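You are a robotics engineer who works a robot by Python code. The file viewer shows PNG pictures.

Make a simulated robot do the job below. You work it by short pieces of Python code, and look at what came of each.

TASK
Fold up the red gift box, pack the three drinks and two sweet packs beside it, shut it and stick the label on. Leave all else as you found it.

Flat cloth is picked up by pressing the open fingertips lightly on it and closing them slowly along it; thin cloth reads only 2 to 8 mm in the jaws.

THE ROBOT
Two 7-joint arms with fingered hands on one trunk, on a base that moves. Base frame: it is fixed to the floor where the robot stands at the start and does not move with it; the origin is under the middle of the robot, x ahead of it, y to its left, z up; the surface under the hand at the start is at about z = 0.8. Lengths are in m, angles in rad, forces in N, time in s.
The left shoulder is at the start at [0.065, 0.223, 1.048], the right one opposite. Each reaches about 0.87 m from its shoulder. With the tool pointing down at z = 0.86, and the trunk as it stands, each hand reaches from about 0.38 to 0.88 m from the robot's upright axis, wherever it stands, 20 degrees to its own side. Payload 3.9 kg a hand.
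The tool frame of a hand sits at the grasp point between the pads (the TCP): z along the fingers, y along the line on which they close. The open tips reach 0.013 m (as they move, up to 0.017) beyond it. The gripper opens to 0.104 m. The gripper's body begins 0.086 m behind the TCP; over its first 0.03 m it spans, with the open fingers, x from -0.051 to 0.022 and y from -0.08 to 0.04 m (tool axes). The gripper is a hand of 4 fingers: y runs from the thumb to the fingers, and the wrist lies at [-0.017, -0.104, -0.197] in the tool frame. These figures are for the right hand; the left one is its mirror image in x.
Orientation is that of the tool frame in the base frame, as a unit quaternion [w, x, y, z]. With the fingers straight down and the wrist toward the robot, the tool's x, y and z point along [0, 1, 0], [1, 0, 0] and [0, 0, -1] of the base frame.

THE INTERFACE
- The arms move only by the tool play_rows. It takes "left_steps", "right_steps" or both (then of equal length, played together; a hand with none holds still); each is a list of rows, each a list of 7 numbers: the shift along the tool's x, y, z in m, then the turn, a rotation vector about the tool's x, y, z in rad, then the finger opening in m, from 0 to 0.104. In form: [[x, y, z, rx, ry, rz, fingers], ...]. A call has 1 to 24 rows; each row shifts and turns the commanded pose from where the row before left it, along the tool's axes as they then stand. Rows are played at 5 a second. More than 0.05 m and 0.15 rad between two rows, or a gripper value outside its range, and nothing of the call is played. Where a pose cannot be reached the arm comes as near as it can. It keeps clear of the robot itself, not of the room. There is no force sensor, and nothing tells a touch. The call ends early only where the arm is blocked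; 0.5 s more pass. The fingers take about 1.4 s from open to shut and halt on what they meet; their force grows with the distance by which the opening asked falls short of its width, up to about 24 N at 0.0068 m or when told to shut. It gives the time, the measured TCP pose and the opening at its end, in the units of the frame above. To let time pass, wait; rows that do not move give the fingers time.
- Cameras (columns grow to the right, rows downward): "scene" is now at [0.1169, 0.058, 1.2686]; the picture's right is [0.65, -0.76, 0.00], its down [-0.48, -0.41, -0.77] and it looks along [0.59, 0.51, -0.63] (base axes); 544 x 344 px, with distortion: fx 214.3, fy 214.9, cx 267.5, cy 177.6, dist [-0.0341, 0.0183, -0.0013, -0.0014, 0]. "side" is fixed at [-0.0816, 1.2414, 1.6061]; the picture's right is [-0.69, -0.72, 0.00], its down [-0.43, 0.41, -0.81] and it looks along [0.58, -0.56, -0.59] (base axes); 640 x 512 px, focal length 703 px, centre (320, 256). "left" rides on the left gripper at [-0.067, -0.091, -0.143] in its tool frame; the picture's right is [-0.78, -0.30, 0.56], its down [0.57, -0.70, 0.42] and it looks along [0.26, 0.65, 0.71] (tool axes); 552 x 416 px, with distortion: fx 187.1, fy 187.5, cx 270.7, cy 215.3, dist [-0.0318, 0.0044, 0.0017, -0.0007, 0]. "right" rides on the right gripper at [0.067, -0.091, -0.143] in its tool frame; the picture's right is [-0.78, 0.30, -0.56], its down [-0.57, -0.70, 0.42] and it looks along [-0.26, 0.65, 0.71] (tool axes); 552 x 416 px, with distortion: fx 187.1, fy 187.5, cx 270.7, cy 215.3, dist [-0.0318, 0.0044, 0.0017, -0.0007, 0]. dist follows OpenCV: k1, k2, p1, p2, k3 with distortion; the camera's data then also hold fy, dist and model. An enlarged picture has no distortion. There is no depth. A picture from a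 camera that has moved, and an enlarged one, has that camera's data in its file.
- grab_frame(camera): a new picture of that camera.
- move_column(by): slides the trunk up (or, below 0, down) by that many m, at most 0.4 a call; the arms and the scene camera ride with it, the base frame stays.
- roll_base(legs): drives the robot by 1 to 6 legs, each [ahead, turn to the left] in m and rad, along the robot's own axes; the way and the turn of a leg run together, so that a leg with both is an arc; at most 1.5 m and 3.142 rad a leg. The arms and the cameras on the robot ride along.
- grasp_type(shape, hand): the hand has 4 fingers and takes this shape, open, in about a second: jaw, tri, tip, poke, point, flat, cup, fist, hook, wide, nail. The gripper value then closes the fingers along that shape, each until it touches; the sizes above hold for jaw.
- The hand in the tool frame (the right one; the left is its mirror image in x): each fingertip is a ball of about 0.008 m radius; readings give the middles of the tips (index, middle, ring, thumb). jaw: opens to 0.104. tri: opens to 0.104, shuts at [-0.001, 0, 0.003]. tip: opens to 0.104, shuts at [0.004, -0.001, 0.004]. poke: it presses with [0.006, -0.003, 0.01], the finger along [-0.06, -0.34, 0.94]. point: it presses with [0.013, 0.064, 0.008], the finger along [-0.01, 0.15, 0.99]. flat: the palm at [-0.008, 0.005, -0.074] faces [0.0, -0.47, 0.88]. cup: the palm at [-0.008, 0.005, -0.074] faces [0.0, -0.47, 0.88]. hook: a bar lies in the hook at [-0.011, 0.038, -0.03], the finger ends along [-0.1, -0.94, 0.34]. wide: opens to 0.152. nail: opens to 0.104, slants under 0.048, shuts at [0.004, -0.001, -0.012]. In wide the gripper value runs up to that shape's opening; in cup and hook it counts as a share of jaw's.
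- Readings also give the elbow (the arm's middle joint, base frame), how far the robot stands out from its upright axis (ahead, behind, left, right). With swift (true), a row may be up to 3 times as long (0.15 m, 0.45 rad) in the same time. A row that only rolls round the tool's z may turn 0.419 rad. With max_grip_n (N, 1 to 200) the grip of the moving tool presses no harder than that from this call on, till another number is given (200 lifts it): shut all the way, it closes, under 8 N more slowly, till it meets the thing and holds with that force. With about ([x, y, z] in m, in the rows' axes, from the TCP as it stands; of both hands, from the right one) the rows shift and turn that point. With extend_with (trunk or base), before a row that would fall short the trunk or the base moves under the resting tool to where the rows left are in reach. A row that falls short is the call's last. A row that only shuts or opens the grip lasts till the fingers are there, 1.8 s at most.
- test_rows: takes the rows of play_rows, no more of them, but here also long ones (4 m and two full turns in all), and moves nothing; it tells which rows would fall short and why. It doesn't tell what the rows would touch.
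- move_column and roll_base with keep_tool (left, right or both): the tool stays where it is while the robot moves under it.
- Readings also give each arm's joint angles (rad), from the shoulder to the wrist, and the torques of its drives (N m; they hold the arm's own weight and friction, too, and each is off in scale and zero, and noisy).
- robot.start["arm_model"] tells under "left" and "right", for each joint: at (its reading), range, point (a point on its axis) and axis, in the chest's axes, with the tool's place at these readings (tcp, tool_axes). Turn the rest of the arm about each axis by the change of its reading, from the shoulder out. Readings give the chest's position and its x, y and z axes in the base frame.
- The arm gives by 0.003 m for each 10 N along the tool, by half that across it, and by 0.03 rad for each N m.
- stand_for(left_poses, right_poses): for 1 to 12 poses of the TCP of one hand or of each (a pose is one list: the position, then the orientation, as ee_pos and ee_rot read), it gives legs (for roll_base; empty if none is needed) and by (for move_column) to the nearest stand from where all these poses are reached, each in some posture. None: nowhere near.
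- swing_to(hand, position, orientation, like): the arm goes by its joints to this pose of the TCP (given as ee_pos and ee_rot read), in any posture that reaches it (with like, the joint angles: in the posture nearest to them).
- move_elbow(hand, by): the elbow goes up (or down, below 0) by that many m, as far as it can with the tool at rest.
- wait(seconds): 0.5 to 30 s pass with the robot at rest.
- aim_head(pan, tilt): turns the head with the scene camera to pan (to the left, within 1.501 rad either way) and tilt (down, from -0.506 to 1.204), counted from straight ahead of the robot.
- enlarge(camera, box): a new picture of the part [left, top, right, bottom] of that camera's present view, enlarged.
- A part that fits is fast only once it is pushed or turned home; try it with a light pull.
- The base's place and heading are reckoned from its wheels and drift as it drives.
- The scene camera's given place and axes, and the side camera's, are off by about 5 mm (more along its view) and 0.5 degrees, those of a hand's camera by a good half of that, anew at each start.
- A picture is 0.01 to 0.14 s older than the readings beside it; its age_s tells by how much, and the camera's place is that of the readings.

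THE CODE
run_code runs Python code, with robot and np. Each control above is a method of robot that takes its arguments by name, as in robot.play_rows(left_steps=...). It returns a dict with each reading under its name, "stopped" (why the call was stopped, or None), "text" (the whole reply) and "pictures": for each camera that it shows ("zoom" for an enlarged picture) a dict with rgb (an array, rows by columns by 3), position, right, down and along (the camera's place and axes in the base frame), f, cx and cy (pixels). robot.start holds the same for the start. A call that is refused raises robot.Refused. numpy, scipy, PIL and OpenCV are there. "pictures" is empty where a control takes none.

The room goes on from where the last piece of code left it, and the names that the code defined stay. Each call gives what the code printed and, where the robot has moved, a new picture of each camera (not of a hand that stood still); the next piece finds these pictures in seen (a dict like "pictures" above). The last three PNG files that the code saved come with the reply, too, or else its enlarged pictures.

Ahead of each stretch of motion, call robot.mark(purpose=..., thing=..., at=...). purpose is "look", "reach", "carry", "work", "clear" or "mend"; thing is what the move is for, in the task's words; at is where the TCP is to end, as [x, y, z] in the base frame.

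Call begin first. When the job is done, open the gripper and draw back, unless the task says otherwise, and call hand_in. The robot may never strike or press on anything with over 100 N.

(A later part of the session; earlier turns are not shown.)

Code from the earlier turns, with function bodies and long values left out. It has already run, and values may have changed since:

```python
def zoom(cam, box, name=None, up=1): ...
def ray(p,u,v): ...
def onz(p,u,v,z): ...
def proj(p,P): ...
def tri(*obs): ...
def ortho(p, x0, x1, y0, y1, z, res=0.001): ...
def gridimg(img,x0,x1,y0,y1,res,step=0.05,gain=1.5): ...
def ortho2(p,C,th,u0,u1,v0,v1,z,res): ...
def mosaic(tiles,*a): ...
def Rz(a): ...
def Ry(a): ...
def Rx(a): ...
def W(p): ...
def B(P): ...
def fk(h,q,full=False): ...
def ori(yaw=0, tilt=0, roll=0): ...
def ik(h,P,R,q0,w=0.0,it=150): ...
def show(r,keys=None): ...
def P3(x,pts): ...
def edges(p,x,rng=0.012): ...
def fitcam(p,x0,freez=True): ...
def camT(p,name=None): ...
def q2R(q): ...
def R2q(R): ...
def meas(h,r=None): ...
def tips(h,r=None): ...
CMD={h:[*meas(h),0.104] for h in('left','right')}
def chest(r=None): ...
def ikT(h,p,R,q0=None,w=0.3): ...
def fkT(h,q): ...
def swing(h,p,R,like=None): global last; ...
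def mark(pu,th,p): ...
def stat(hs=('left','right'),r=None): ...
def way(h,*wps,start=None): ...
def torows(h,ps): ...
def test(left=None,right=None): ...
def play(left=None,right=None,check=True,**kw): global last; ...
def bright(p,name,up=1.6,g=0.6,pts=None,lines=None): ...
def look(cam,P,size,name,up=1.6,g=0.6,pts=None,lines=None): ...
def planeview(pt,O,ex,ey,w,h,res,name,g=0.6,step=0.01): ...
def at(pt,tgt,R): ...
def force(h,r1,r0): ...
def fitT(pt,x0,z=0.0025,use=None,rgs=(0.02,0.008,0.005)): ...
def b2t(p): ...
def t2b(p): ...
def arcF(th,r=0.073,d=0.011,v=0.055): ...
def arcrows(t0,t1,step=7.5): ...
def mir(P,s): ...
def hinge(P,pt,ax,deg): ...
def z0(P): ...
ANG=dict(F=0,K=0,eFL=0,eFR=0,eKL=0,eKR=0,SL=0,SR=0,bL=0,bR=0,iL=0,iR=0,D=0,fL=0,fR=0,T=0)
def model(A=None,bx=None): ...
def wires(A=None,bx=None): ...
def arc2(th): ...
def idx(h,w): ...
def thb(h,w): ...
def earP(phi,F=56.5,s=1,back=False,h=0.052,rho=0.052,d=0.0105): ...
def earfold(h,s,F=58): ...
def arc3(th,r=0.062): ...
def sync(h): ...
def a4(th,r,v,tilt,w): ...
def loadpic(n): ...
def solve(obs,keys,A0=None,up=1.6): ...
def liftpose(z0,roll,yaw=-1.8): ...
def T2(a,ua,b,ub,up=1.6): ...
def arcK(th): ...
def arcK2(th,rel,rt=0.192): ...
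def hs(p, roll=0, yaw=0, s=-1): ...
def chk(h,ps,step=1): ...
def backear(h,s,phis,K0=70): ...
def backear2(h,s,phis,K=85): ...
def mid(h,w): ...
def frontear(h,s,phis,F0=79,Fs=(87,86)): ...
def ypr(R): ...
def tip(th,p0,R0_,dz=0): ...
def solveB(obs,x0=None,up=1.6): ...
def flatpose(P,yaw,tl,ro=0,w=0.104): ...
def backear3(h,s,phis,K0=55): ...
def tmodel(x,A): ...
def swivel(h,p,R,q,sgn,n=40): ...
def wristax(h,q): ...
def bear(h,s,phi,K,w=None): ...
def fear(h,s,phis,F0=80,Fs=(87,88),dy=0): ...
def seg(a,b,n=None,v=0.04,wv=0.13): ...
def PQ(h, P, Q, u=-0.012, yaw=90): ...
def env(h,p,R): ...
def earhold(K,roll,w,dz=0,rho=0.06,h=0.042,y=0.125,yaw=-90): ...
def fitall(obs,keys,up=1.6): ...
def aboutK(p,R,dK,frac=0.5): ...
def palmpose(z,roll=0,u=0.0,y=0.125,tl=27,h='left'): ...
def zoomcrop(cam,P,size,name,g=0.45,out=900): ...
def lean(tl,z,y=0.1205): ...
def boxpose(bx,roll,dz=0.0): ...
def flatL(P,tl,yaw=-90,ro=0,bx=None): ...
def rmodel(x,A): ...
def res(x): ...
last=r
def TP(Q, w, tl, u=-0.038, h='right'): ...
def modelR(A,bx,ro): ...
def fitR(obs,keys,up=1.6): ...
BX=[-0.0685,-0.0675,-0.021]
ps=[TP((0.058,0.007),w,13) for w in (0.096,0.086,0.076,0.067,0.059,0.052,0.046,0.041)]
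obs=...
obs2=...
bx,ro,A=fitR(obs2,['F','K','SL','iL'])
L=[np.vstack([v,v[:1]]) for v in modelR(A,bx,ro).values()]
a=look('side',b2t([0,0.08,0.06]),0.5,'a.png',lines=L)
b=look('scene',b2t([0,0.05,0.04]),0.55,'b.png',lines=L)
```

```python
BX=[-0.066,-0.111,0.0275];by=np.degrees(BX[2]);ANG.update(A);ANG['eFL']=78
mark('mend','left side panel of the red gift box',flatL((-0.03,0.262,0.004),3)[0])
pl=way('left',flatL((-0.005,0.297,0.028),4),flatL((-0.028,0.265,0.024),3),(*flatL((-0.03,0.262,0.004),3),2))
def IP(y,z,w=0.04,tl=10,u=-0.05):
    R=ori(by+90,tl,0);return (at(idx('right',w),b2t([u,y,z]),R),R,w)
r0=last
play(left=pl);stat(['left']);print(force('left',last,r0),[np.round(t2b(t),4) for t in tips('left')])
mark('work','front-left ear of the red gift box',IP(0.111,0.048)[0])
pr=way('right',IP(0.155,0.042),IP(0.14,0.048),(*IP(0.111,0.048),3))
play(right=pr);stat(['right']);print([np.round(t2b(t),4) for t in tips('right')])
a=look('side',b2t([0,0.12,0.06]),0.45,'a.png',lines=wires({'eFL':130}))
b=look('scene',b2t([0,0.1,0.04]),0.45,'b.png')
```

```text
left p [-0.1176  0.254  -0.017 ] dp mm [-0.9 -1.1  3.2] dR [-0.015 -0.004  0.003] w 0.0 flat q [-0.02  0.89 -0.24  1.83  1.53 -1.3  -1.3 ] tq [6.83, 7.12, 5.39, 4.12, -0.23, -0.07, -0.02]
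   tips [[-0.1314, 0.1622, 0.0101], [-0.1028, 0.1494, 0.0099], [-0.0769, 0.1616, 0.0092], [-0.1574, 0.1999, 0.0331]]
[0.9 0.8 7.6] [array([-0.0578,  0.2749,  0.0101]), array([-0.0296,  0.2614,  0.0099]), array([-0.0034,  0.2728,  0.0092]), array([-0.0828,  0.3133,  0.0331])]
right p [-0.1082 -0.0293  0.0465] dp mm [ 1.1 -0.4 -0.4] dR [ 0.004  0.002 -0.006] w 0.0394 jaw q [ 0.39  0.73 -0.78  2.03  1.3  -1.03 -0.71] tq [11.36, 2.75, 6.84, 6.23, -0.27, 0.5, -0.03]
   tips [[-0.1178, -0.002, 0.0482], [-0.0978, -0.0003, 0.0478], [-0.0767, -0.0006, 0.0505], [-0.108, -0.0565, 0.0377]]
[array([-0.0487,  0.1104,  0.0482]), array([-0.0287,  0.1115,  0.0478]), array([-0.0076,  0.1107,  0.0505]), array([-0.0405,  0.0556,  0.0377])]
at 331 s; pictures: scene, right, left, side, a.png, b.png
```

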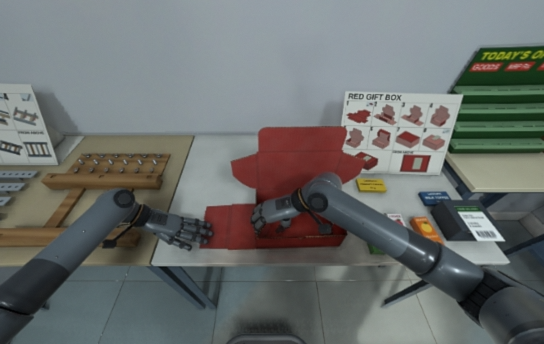

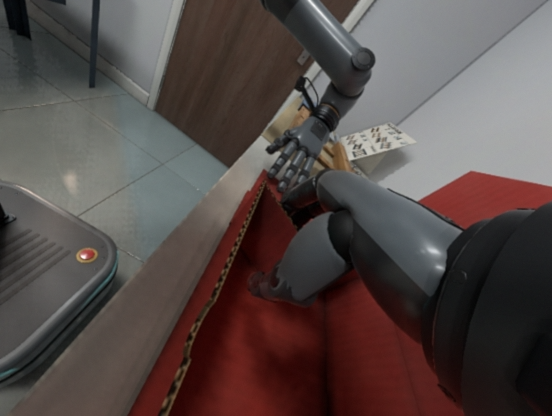

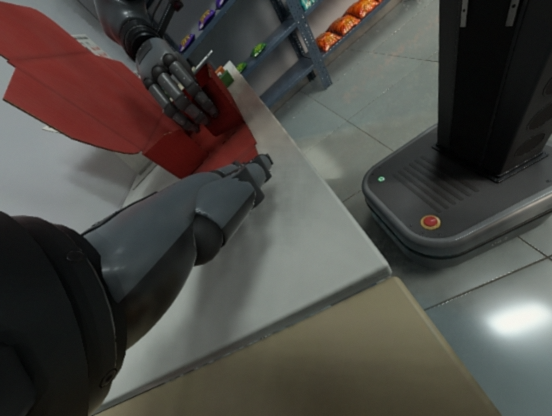

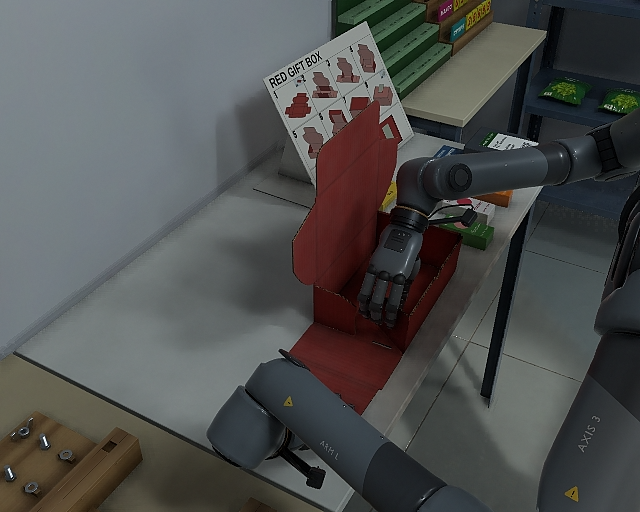

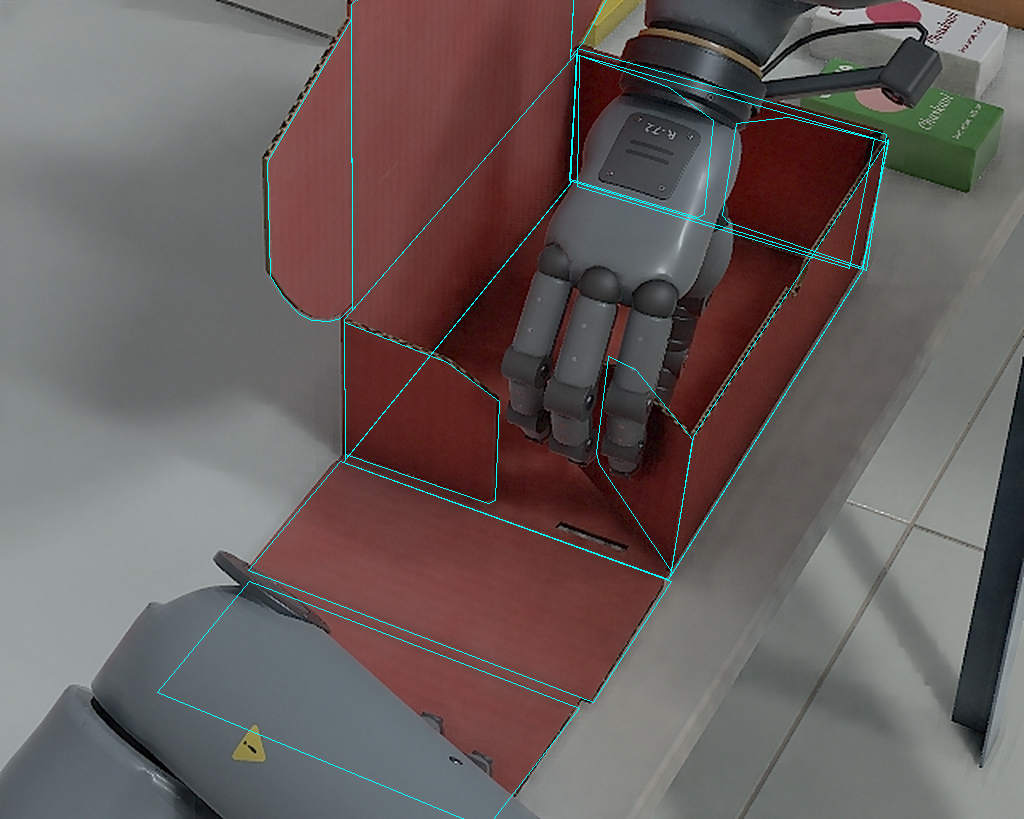

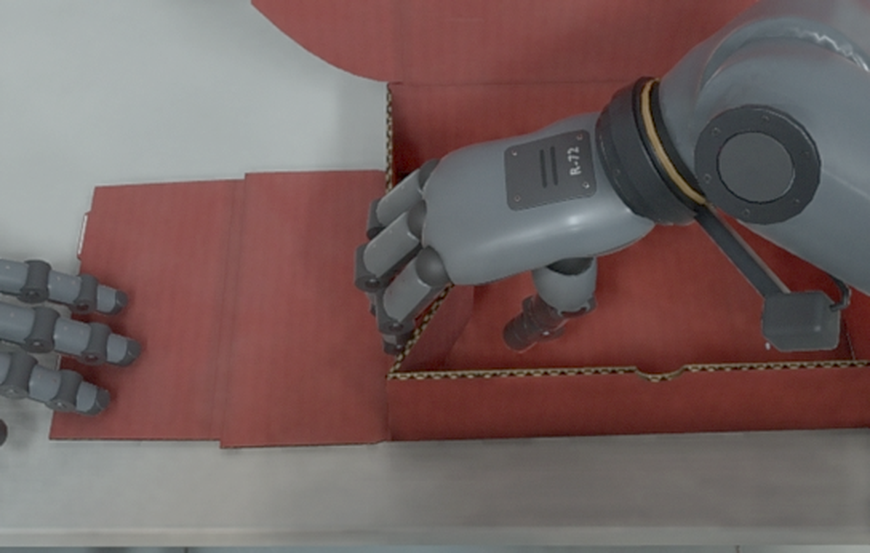

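```python
mark('work','front-left ear of the red gift box',IP(0.141,0.05)[0])
pr=way('right',(*IP(0.098,0.05,u=-0.052),1),(*IP(0.086,0.05,u=-0.056),2),(*IP(0.098,0.05,u=-0.053),1),(*IP(0.112,0.05,u=-0.051),1),(*IP(0.126,0.05,u=-0.051),2),(*IP(0.143,0.05,u=-0.052),2))
play(right=pr);stat(['right']);print([np.round(t2b(t),4) for t in tips('right')])
a=look('side',b2t([0,0.12,0.06]),0.35,'a.png',lines=wires({'eFL':90}))
b=look('scene',b2t([0,0.1,0.04]),0.35,'b.png')
c=look('right',b2t([-0.05,0.125,0.05]),0.25,'c.png',lines=wires({'eFL':90}))
```

```text
right p [-0.1114  0.0019  0.0482] dp mm [ 0.7 -1.1 -0.7] dR [ 0.004 -0.001  0.002] w 0.0393 jaw q [ 0.43  0.66 -0.83  2.01  1.23 -1.03 -0.64] tq [12.19, 0.85, 6.4, 6.64, -0.27, 0.75, 0.05]
   tips [[-0.1212, 0.0291, 0.0499], [-0.1013, 0.0309, 0.0495], [-0.0801, 0.0309, 0.0523], [-0.111, -0.0254, 0.0394]]
[array([-0.0513,  0.1415,  0.0499]), array([-0.0313,  0.1429,  0.0495]), array([-0.0102,  0.1422,  0.0523]), array([-0.0426,  0.0868,  0.0394])]
at 334 s; pictures: scene, right, side, a.png, b.png, c.png
```

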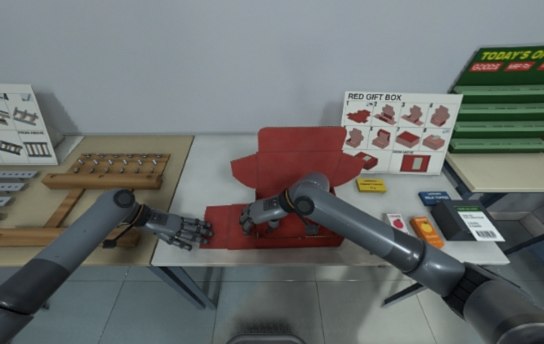

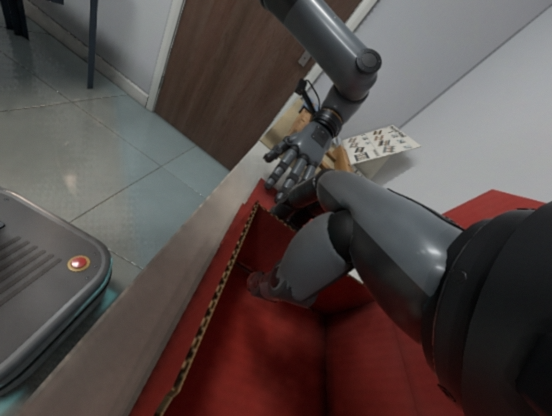

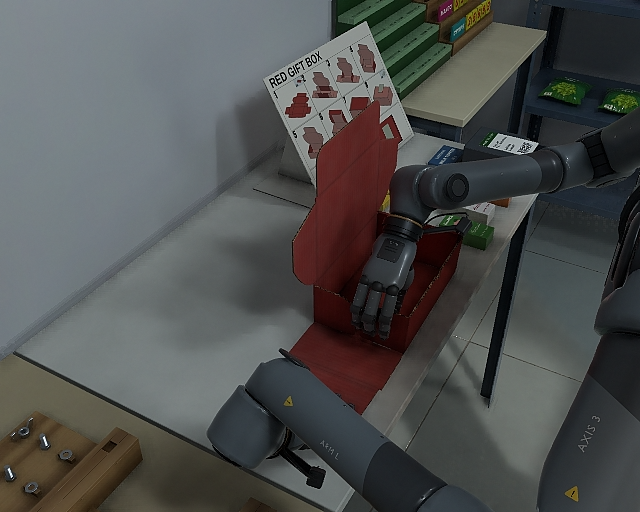

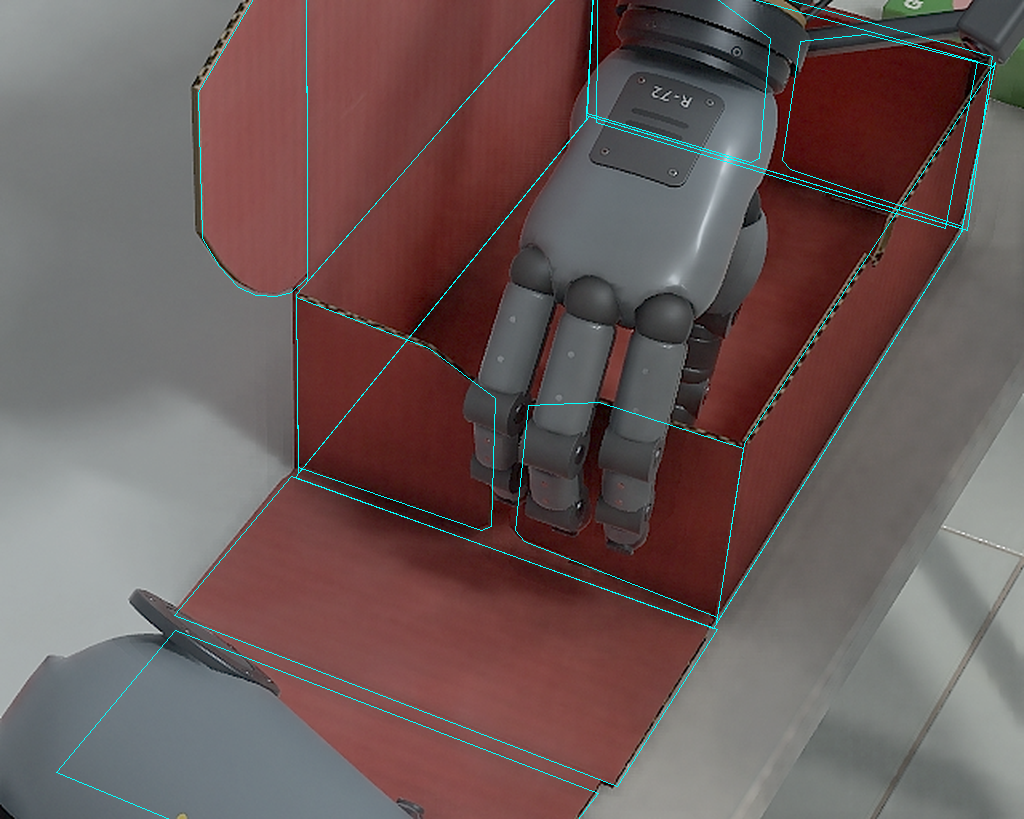

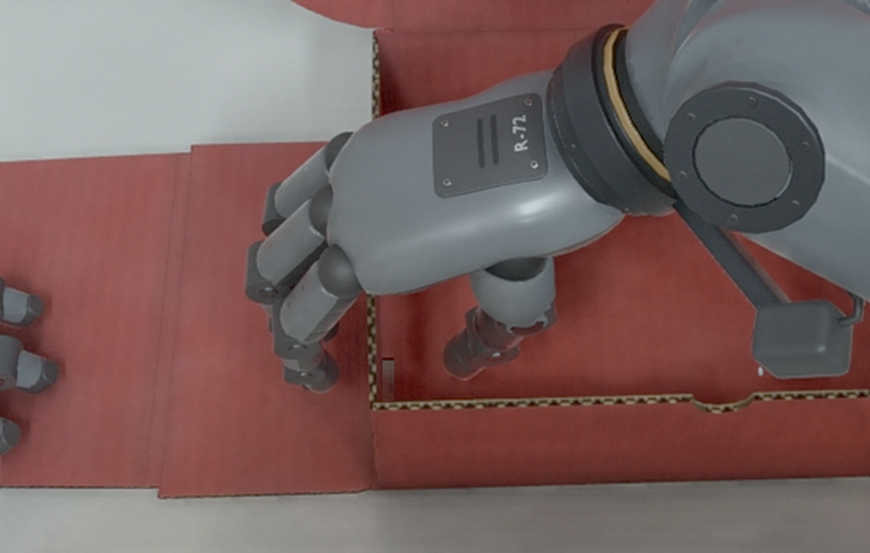

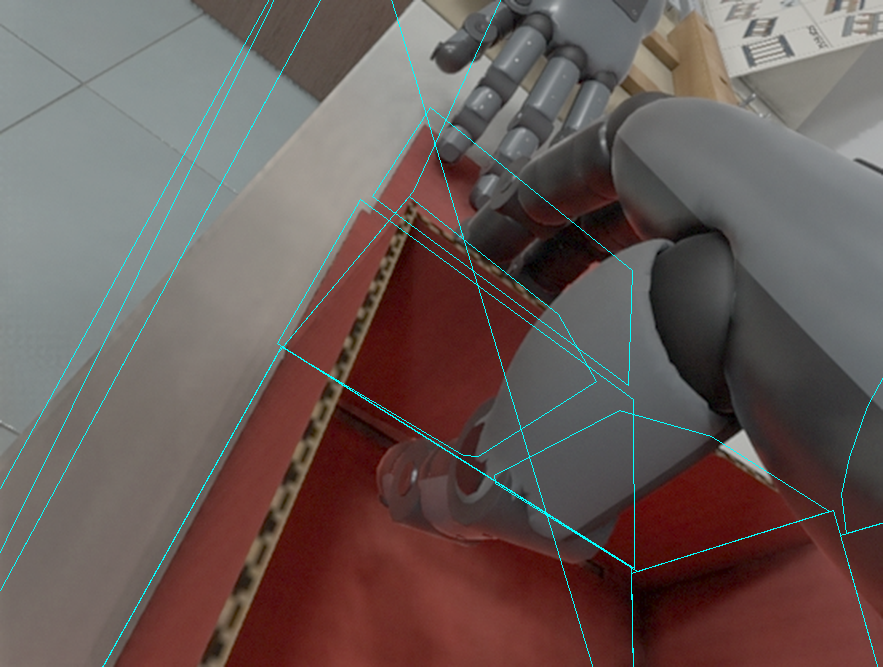

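```python
R=ori(by+90,3,0);p=at([0,0,0.003],b2t([-0.043,0.125,0.047]),R)
mark('reach','front-left ear of the red gift box',p)
play(right=[(p,R,0.03),(p,R,0.016),(p,R,0.0),(p,R,0.0)],max_grip_n=16)
stat(['right']);print([np.round(t2b(t),4) for t in tips('right')])
pB_=t2b(p);RB_=Rz(BX[2]).T@R
a=look('side',b2t([0,0.12,0.06]),0.35,'a.png',lines=wires({'eFL':90}))
```

```text
right p [-0.1132  0.0121  0.0487] dp mm [-0.7 -0.6 -1.3] dR [0.001 0.003 0.005] w 0.0014 jaw q [ 0.51  0.62 -0.9   2.    1.12 -1.12 -0.51] tq [13.27, -0.98, 7.24, 6.52, -0.32, 1.26, 0.06]
   tips [[-0.1202, 0.0171, 0.0457], [-0.1022, 0.0182, 0.0463], [-0.0836, 0.0181, 0.0475], [-0.1137, 0.0036, 0.0473]]
[array([-0.0507,  0.1295,  0.0457]), array([-0.0326,  0.1302,  0.0463]), array([-0.0141,  0.1295,  0.0475]), array([-0.0445,  0.1159,  0.0473])]
at 336 s; pictures: scene, right, side, a.png
```

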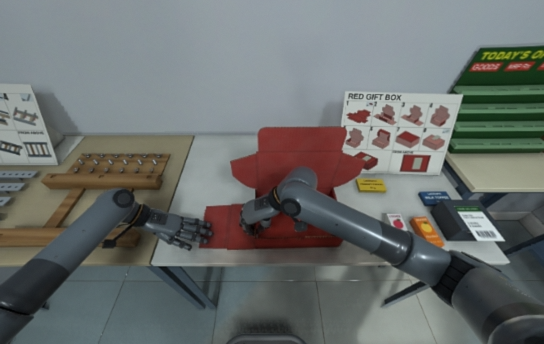

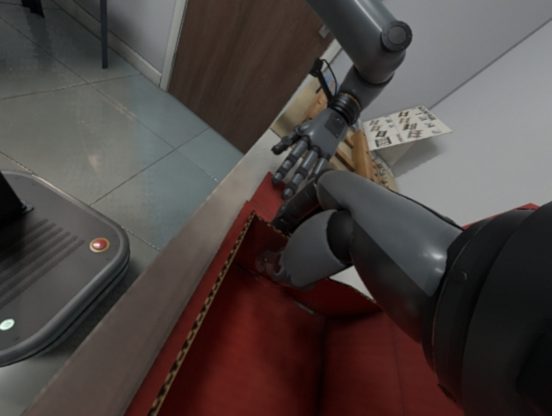

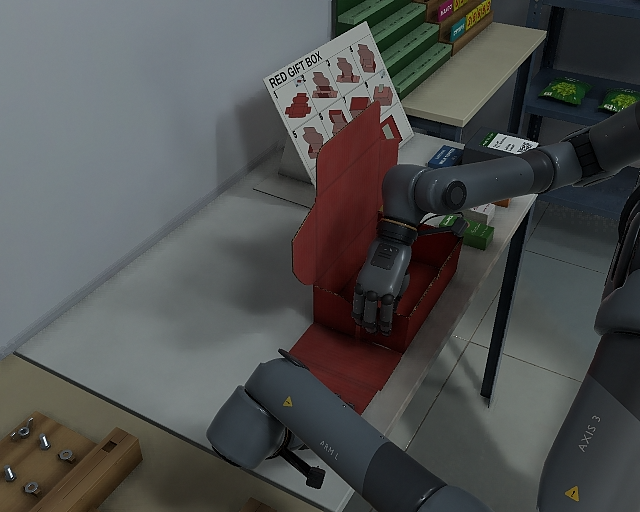

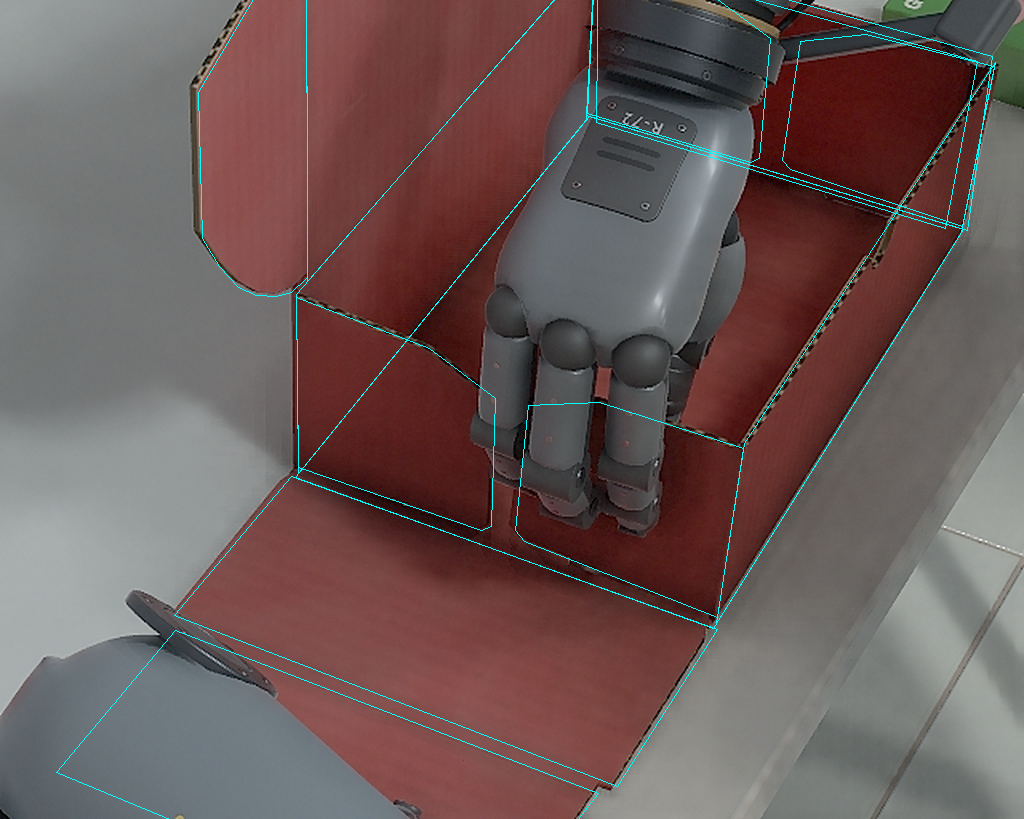

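```python
mark('mend','left side panel of the red gift box',flatL((0.0,0.327,0.02),5)[0])
pl=way('left',flatL((-0.028,0.268,0.018),3),flatL((-0.01,0.315,0.021),5),flatL((-0.004,0.328,0.02),5))
pr=[tuple(CMD['right'])]*(len(pl)-1)+[boxpose(BX,r) for r in (1.5,3.5,5.5,7)]
play(left=pl,right=pr);stat()
L=[np.vstack([v,v[:1]]) for v in modelR({'eFL':90,'SL':0,'iL':3},BX,7).values()]
a=look('side',b2t([0,0.12,0.06]),0.5,'a.png',lines=L)
b=look('scene',b2t([0,0.12,0.04]),0.55,'b.png',lines=L)
c=look('left',b2t([0,0.28,0.04]),0.35,'c.png',lines=L)
```

```text
left p [-0.0923  0.3193 -0.0069] dp mm [ 0.2 -1.5  1. ] dR [ 0.    -0.     0.001] w 0.0 flat q [ 0.06  0.92 -0.16  1.64  1.65 -1.42 -1.45] tq [10.08, 9.46, 6.84, 4.79, 0.27, 0.12, 0.02]
   tips [[-0.1051, 0.2266, 0.0259], [-0.078, 0.2155, 0.0209], [-0.0504, 0.226, 0.0257], [-0.1321, 0.2664, 0.0444]]
right p [-0.1118  0.0052  0.0793] dp mm [ 0.4  0.5 -1.3] dR [0.002 0.002 0.004] w 0.0011 jaw q [ 0.46  0.68 -0.8   2.07  1.25 -1.07 -0.58] tq [12.5, 1.21, 6.55, 6.55, -0.24, 0.71, -0.03]
   tips [[-0.119, 0.0115, 0.0774], [-0.1008, 0.0116, 0.0776], [-0.0812, 0.0106, 0.0803], [-0.1115, -0.0025, 0.0763]]
at 339 s; pictures: scene, right, left, side, a.png, b.png, c.png
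```

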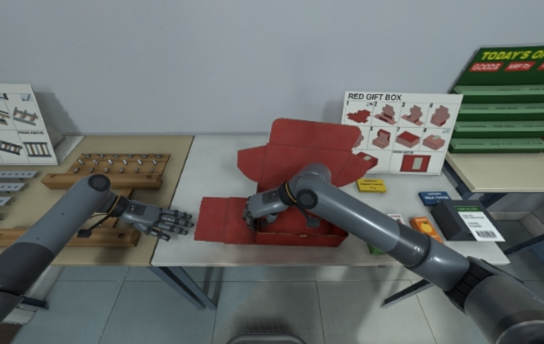

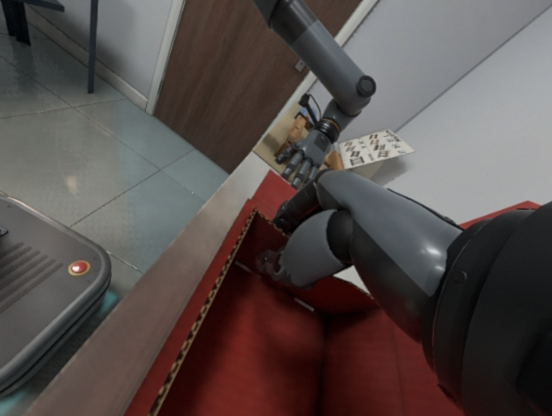

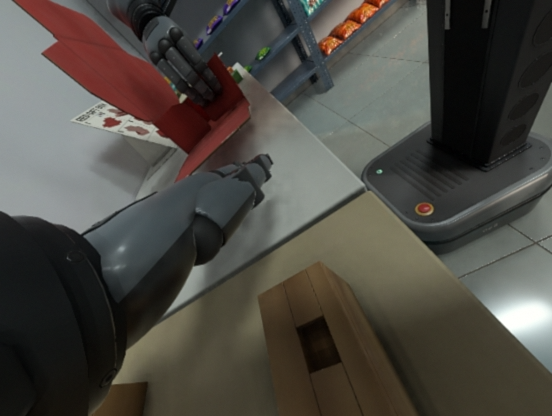

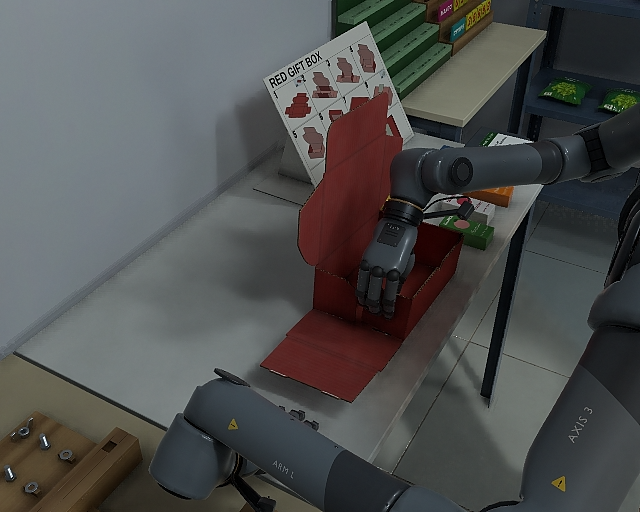

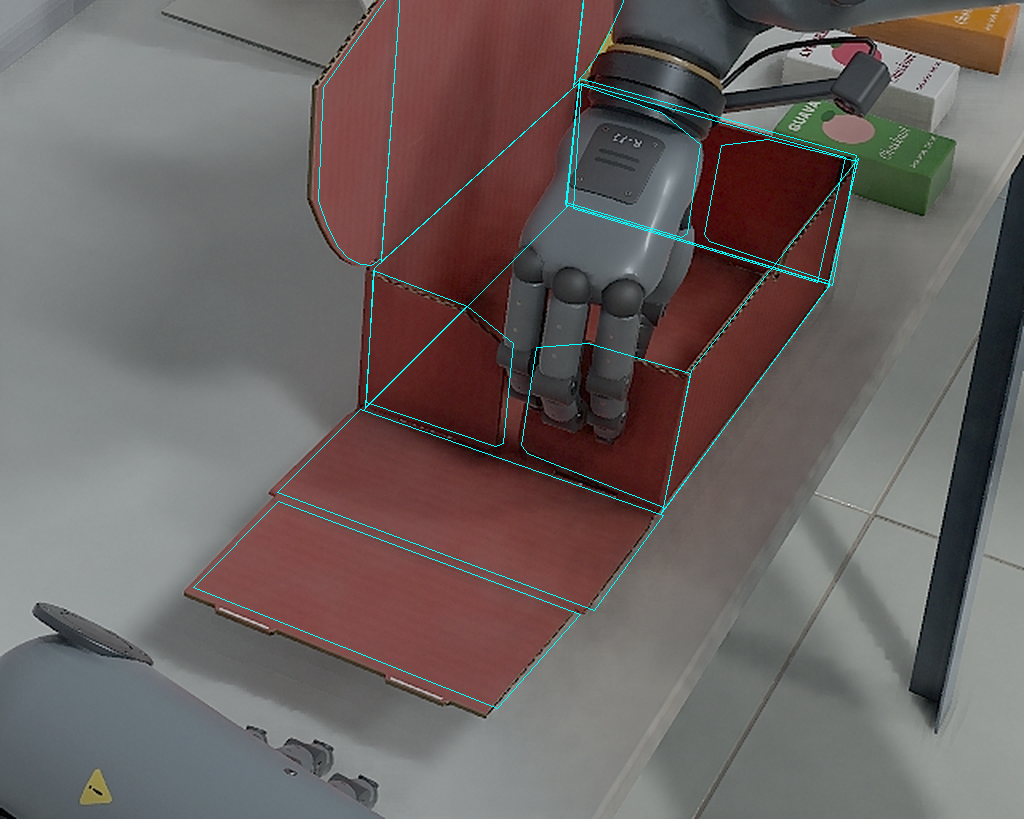

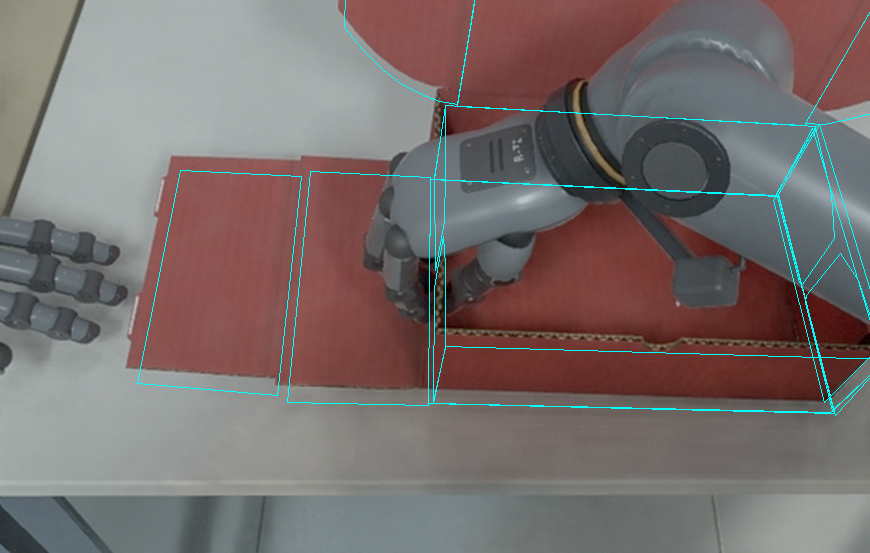

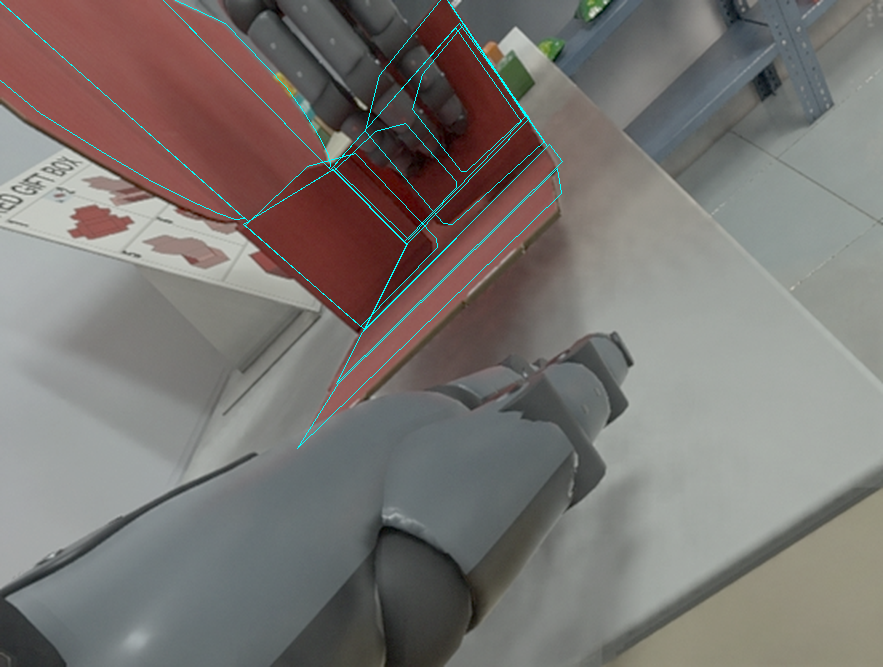

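```python
B0=list(BX);B1=[B0[0],B0[1]+0.035,B0[2]]
BXn=[B1[0]+0.002,B1[1]+0.003,0.025]
mark('work','left side wall of the red gift box',flatL((0.008,0.256,0.024),5,bx=BXn)[0])
pl=[flatL((-0.001,0.28,0.02),5,bx=BXn),flatL((0.004,0.268,0.02),5,bx=BXn),flatL((0.008,0.256,0.02),5,bx=BXn),flatL((0.008,0.254,0.021),5,bx=BXn),flatL((0.008,0.254,0.022),5,bx=BXn)]
pr=[boxpose([B0[0],B0[1]+d,B0[2]],r) for d,r in((0.011,7),(0.024,7),(0.035,6.5),(0.035,4),(0.035,1.5),(0.035,0))]
play(left=pl,right=pr);stat()
BX=BXn;by=np.degrees(BX[2]);ANG.update(eFL=90,SL=15,iL=15)
a=look('side',b2t([0,0.12,0.06]),0.5,'a.png',lines=wires())
b=look('scene',b2t([0,0.12,0.04]),0.55,'b.png',lines=wires())
```

```text
left p [-0.0757  0.2855 -0.0056] dp mm [-0.2  0.3  0.3] dR [ 0.     0.001 -0.007] w 0.0 flat q [ 0.12  0.88 -0.22  1.65  1.6  -1.4  -1.38] tq [10.87, 8.86, 7.16, 5.02, 0.47, 0.22, 0.05]
   tips [[-0.0895, 0.1929, 0.0272], [-0.0625, 0.1816, 0.0221], [-0.0348, 0.1917, 0.0269], [-0.116, 0.2329, 0.0458]]
right p [-0.1105  0.0485  0.0501] dp mm [1.9 0.9 0.1] dR [0.007 0.005 0.003] w 0.0011 jaw q [ 0.56  0.53 -0.95  1.94  1.07 -1.1  -0.45] tq [11.46, 0.42, 6.82, 6.4, -0.3, 0.67, -0.07]
   tips [[-0.1177, 0.0546, 0.0475], [-0.0995, 0.0547, 0.0477], [-0.0799, 0.054, 0.0504], [-0.1102, 0.0406, 0.048]]
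at 340 s; pictures: scene, right, left, side, a.png, b.png
```

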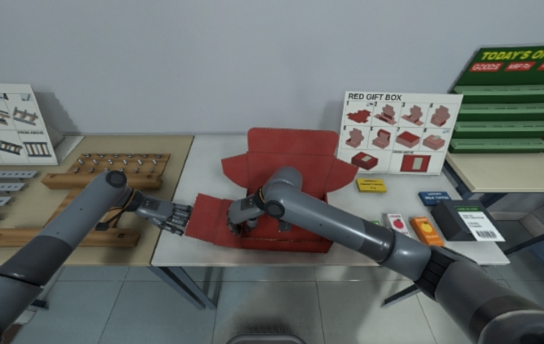

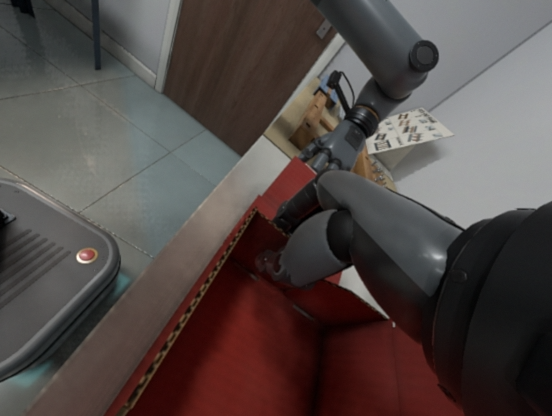

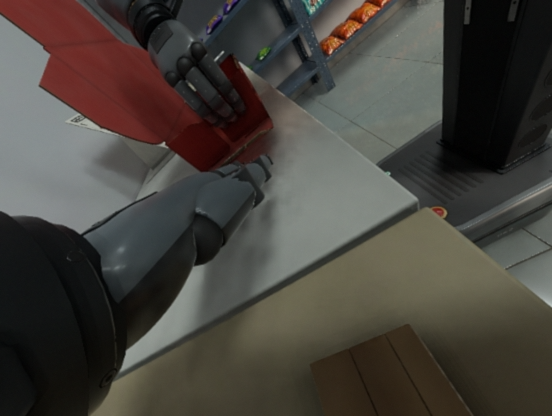

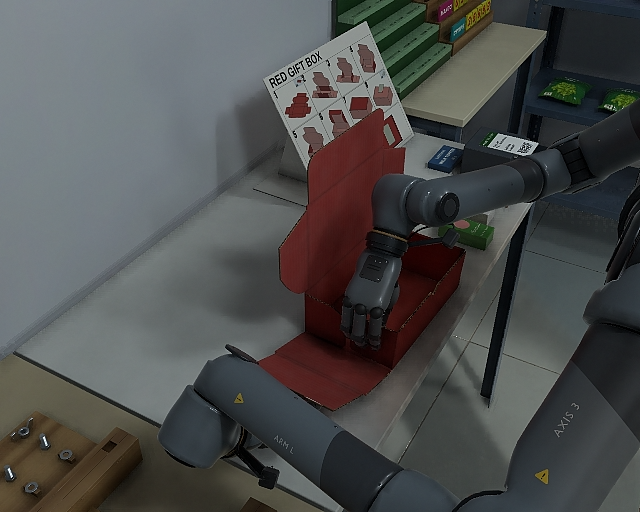

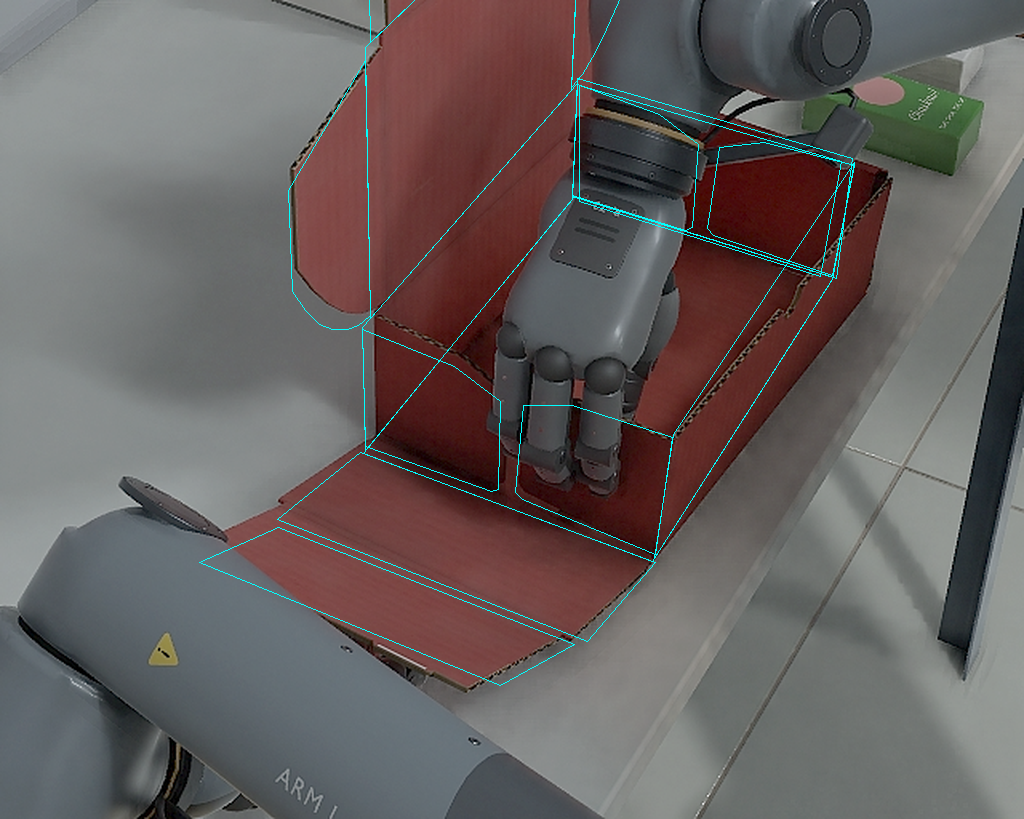

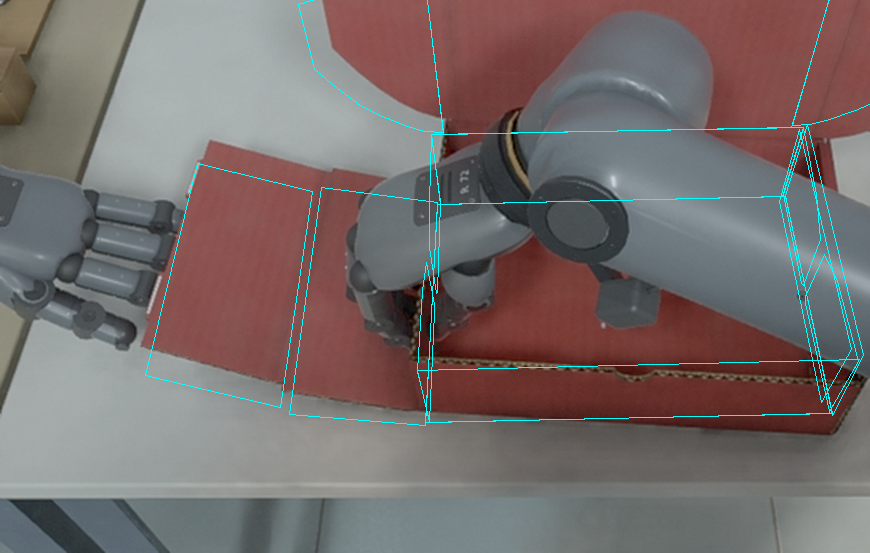

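```python
obs=[(a,'front',1,(673,434)),(a,'front',0,(655,556)),(a,'back',1,(376,317)),(a,'back',0,(375,438)),(a,'front',2,(889,177)),(a,'front',3,(866,293)),
(a,'outerL',2,(279,502)),(a,'outerL',1,(569,644)),(a,'innerL',1,(467,690)),
(b,'front',1,(414,359+8)),(b,'back',1,(447,123+8)),(b,'innerL',2,(211,142+8)),(b,'innerL',1,(142,346+8)),(b,'front',2,(862,383+8)),(b,'back',2,(824,141+8))]
bx,A=fitall(obs,['F','K','SL','iL'])
BX=list(bx);by=np.degrees(BX[2]);ANG.update(A)
a=look('side',b2t([0,0.12,0.06]),0.5,'a.png',lines=wires())
print([np.round(t2b(t),4) for t in tips('right')],[np.round(t2b(t),4) for t in tips('left')],by)
```

```text
[-0.0738 -0.0772 -0.0562] {'F': 87.5, 'K': 89.7, 'SL': 14.1, 'iL': 12.3} [-3.5  3.7 -2.9  5.2 -2.8 -2.   1.1  0.  -1.7 -1.3 -2.5  0.2 -1.4  0.8  1.6 -2.8  0.  -0.8 -1.2  2.   0.9  3.1  4.   2.4  4.9  4.3 -0.3  2.1  0.7  2.1]
[array([-0.0512,  0.1291,  0.0475]), array([-0.033 ,  0.1303,  0.0477]), array([-0.0135,  0.1307,  0.0504]), array([-0.0429,  0.1155,  0.048 ])] [array([-0.0309,  0.2688,  0.0272]), array([-0.0033,  0.259 ,  0.0221]), array([0.0239, 0.2707, 0.0269]), array([-0.0596,  0.3073,  0.0458])] -3.2225312430549122
at 340 s; pictures: a.png
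```

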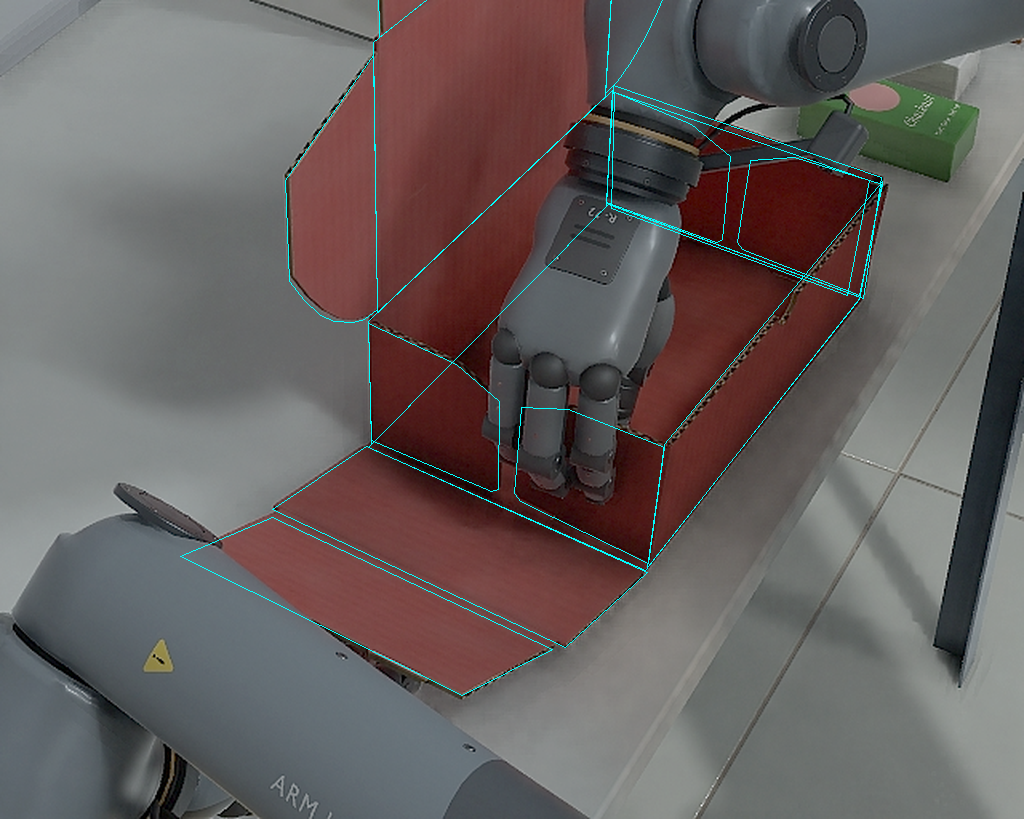

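```python
p,R,_=CMD['right'];H=b2t([-0.0815,0.1235,0])
def rotH(d,w,dz=0):
    Q=Rz(np.radians(d));return (H+Q@(p-H)+[0,0,dz],Q@R,w)
RP=ori(by+90,3,0)
def FP(z,y=-0.03,u=-0.02,w=0.0): return (b2t([u,y,z]),RP,w)
mark('work','front-left ear of the red gift box',rotH(-12,0)[0])
play(right=[rotH(-6,0),rotH(-12,0),rotH(-12,0.016),rotH(-11,0.034)])
mark('reach','floor of the red gift box',FP(0.009)[0])
ps=way('right',rotH(-9,0.036,0.03),rotH(-7,0.034,0.056),FP(0.105,0.075,-0.035,0.02),FP(0.085,0.025,-0.027,0.005),FP(0.05,-0.02,-0.021),FP(0.034))
play(right=ps);stat(['right'])
a=look('side',b2t([0,0.12,0.06]),0.5,'a.png',lines=wires())
b=look('scene',b2t([0,0.12,0.04]),0.55,'b.png',lines=wires())
```

```text
right p [-0.0927 -0.1061  0.033 ] dp mm [ 2.8 -0.1 -1. ] dR [ 0.002 -0.002 -0.001] w 0.0055 jaw q [ 0.33  0.85 -0.7   2.04  1.29 -1.08 -0.7 ] tq [11.25, 3.6, 6.61, 5.88, -0.34, 0.5, 0.03]
   tips [[-0.1001, -0.0826, 0.0298], [-0.0815, -0.1027, 0.0291], [-0.0628, -0.1031, 0.0333], [-0.0945, -0.1127, 0.0304]]
at 345 s; pictures: scene, right, side, a.png, b.png
```

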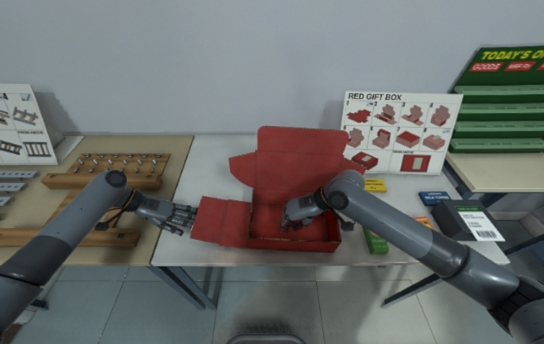

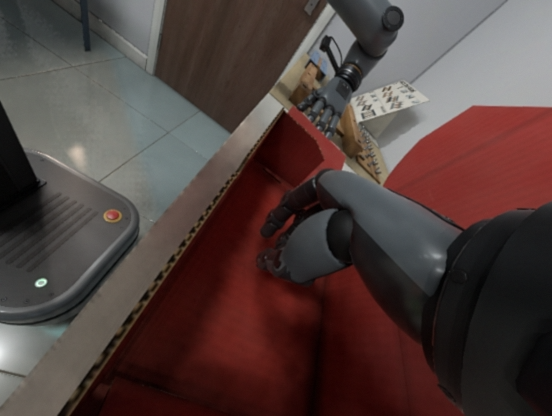

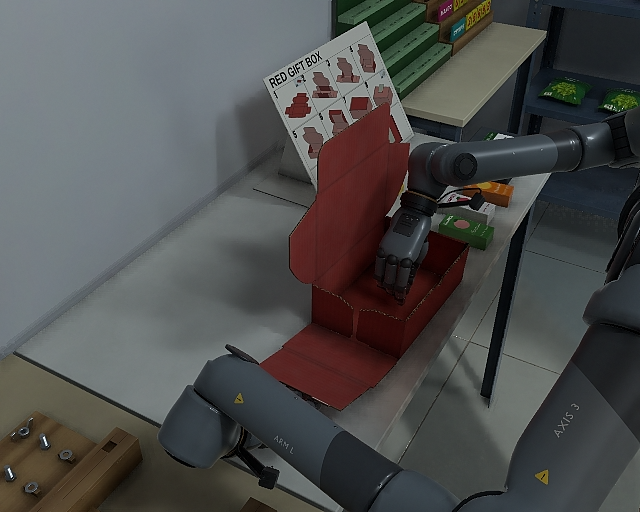

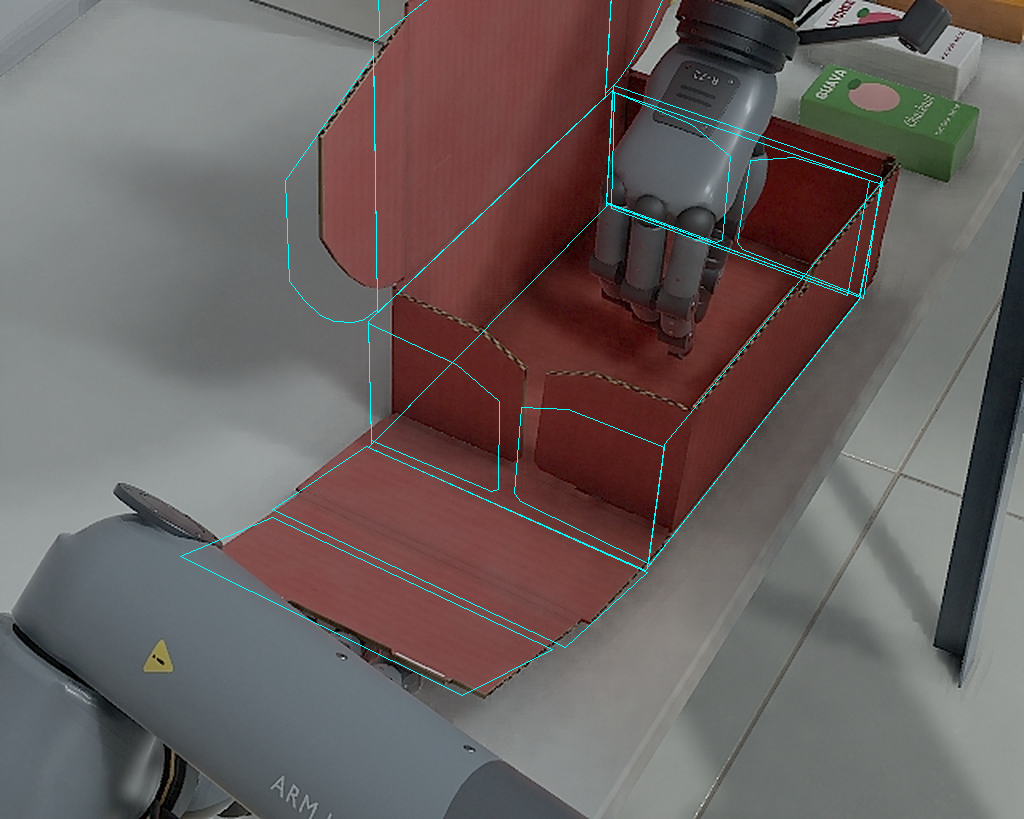

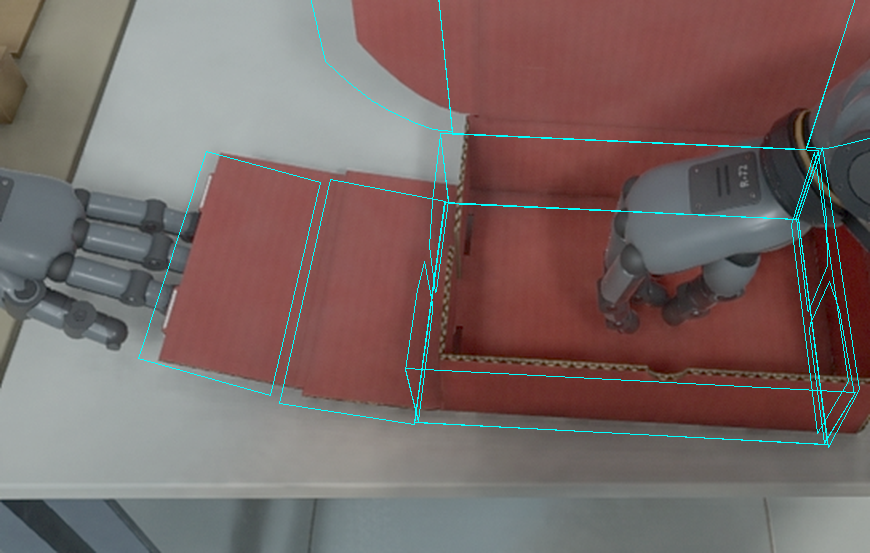

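```python
r0=last
mark('work','floor of the red gift box',FP(0.0095)[0])
play(right=[FP(0.022),FP(0.0095)],left=[flatL((0.0,0.25,0.024),5),flatL((0.0,0.243,0.028),5)]);stat();print(force('right',last,r0))
a=look('side',b2t([0,0.12,0.06]),0.5,'a.png',lines=wires())
b=look('scene',b2t([0,0.12,0.04]),0.55,'b.png',lines=wires())
```

```text
left p [-0.0657  0.27    0.0009] dp mm [-0.8 -0.3  0.8] dR [0.001 0.    0.003] w 0.0 flat q [ 0.19  0.86 -0.26  1.62  1.6  -1.44 -1.4 ] tq [12.15, 8.33, 7.11, 5.67, 0.39, 0.17, 0.06]
   tips [[-0.086, 0.1786, 0.0336], [-0.0603, 0.1659, 0.0303], [-0.0315, 0.1735, 0.0334], [-0.1097, 0.2203, 0.0522]]
right p [-0.0942 -0.104   0.0164] dp mm [1.3 2.  6.9] dR [ 0.001 -0.006 -0.001] w 0.0 jaw q [ 0.33  0.83 -0.73  2.    1.27 -1.05 -0.73] tq [6.18, 4.11, 3.33, 3.36, -0.13, 0.03, -0.2]
   tips [[-0.1007, -0.0964, 0.0135], [-0.0831, -0.1006, 0.0126], [-0.0638, -0.1012, 0.0166], [-0.0937, -0.1049, 0.0153]]
[ 0.4 -2.1 11.6]
at 346 s; pictures: scene, right, left, side, a.png, b.png
```

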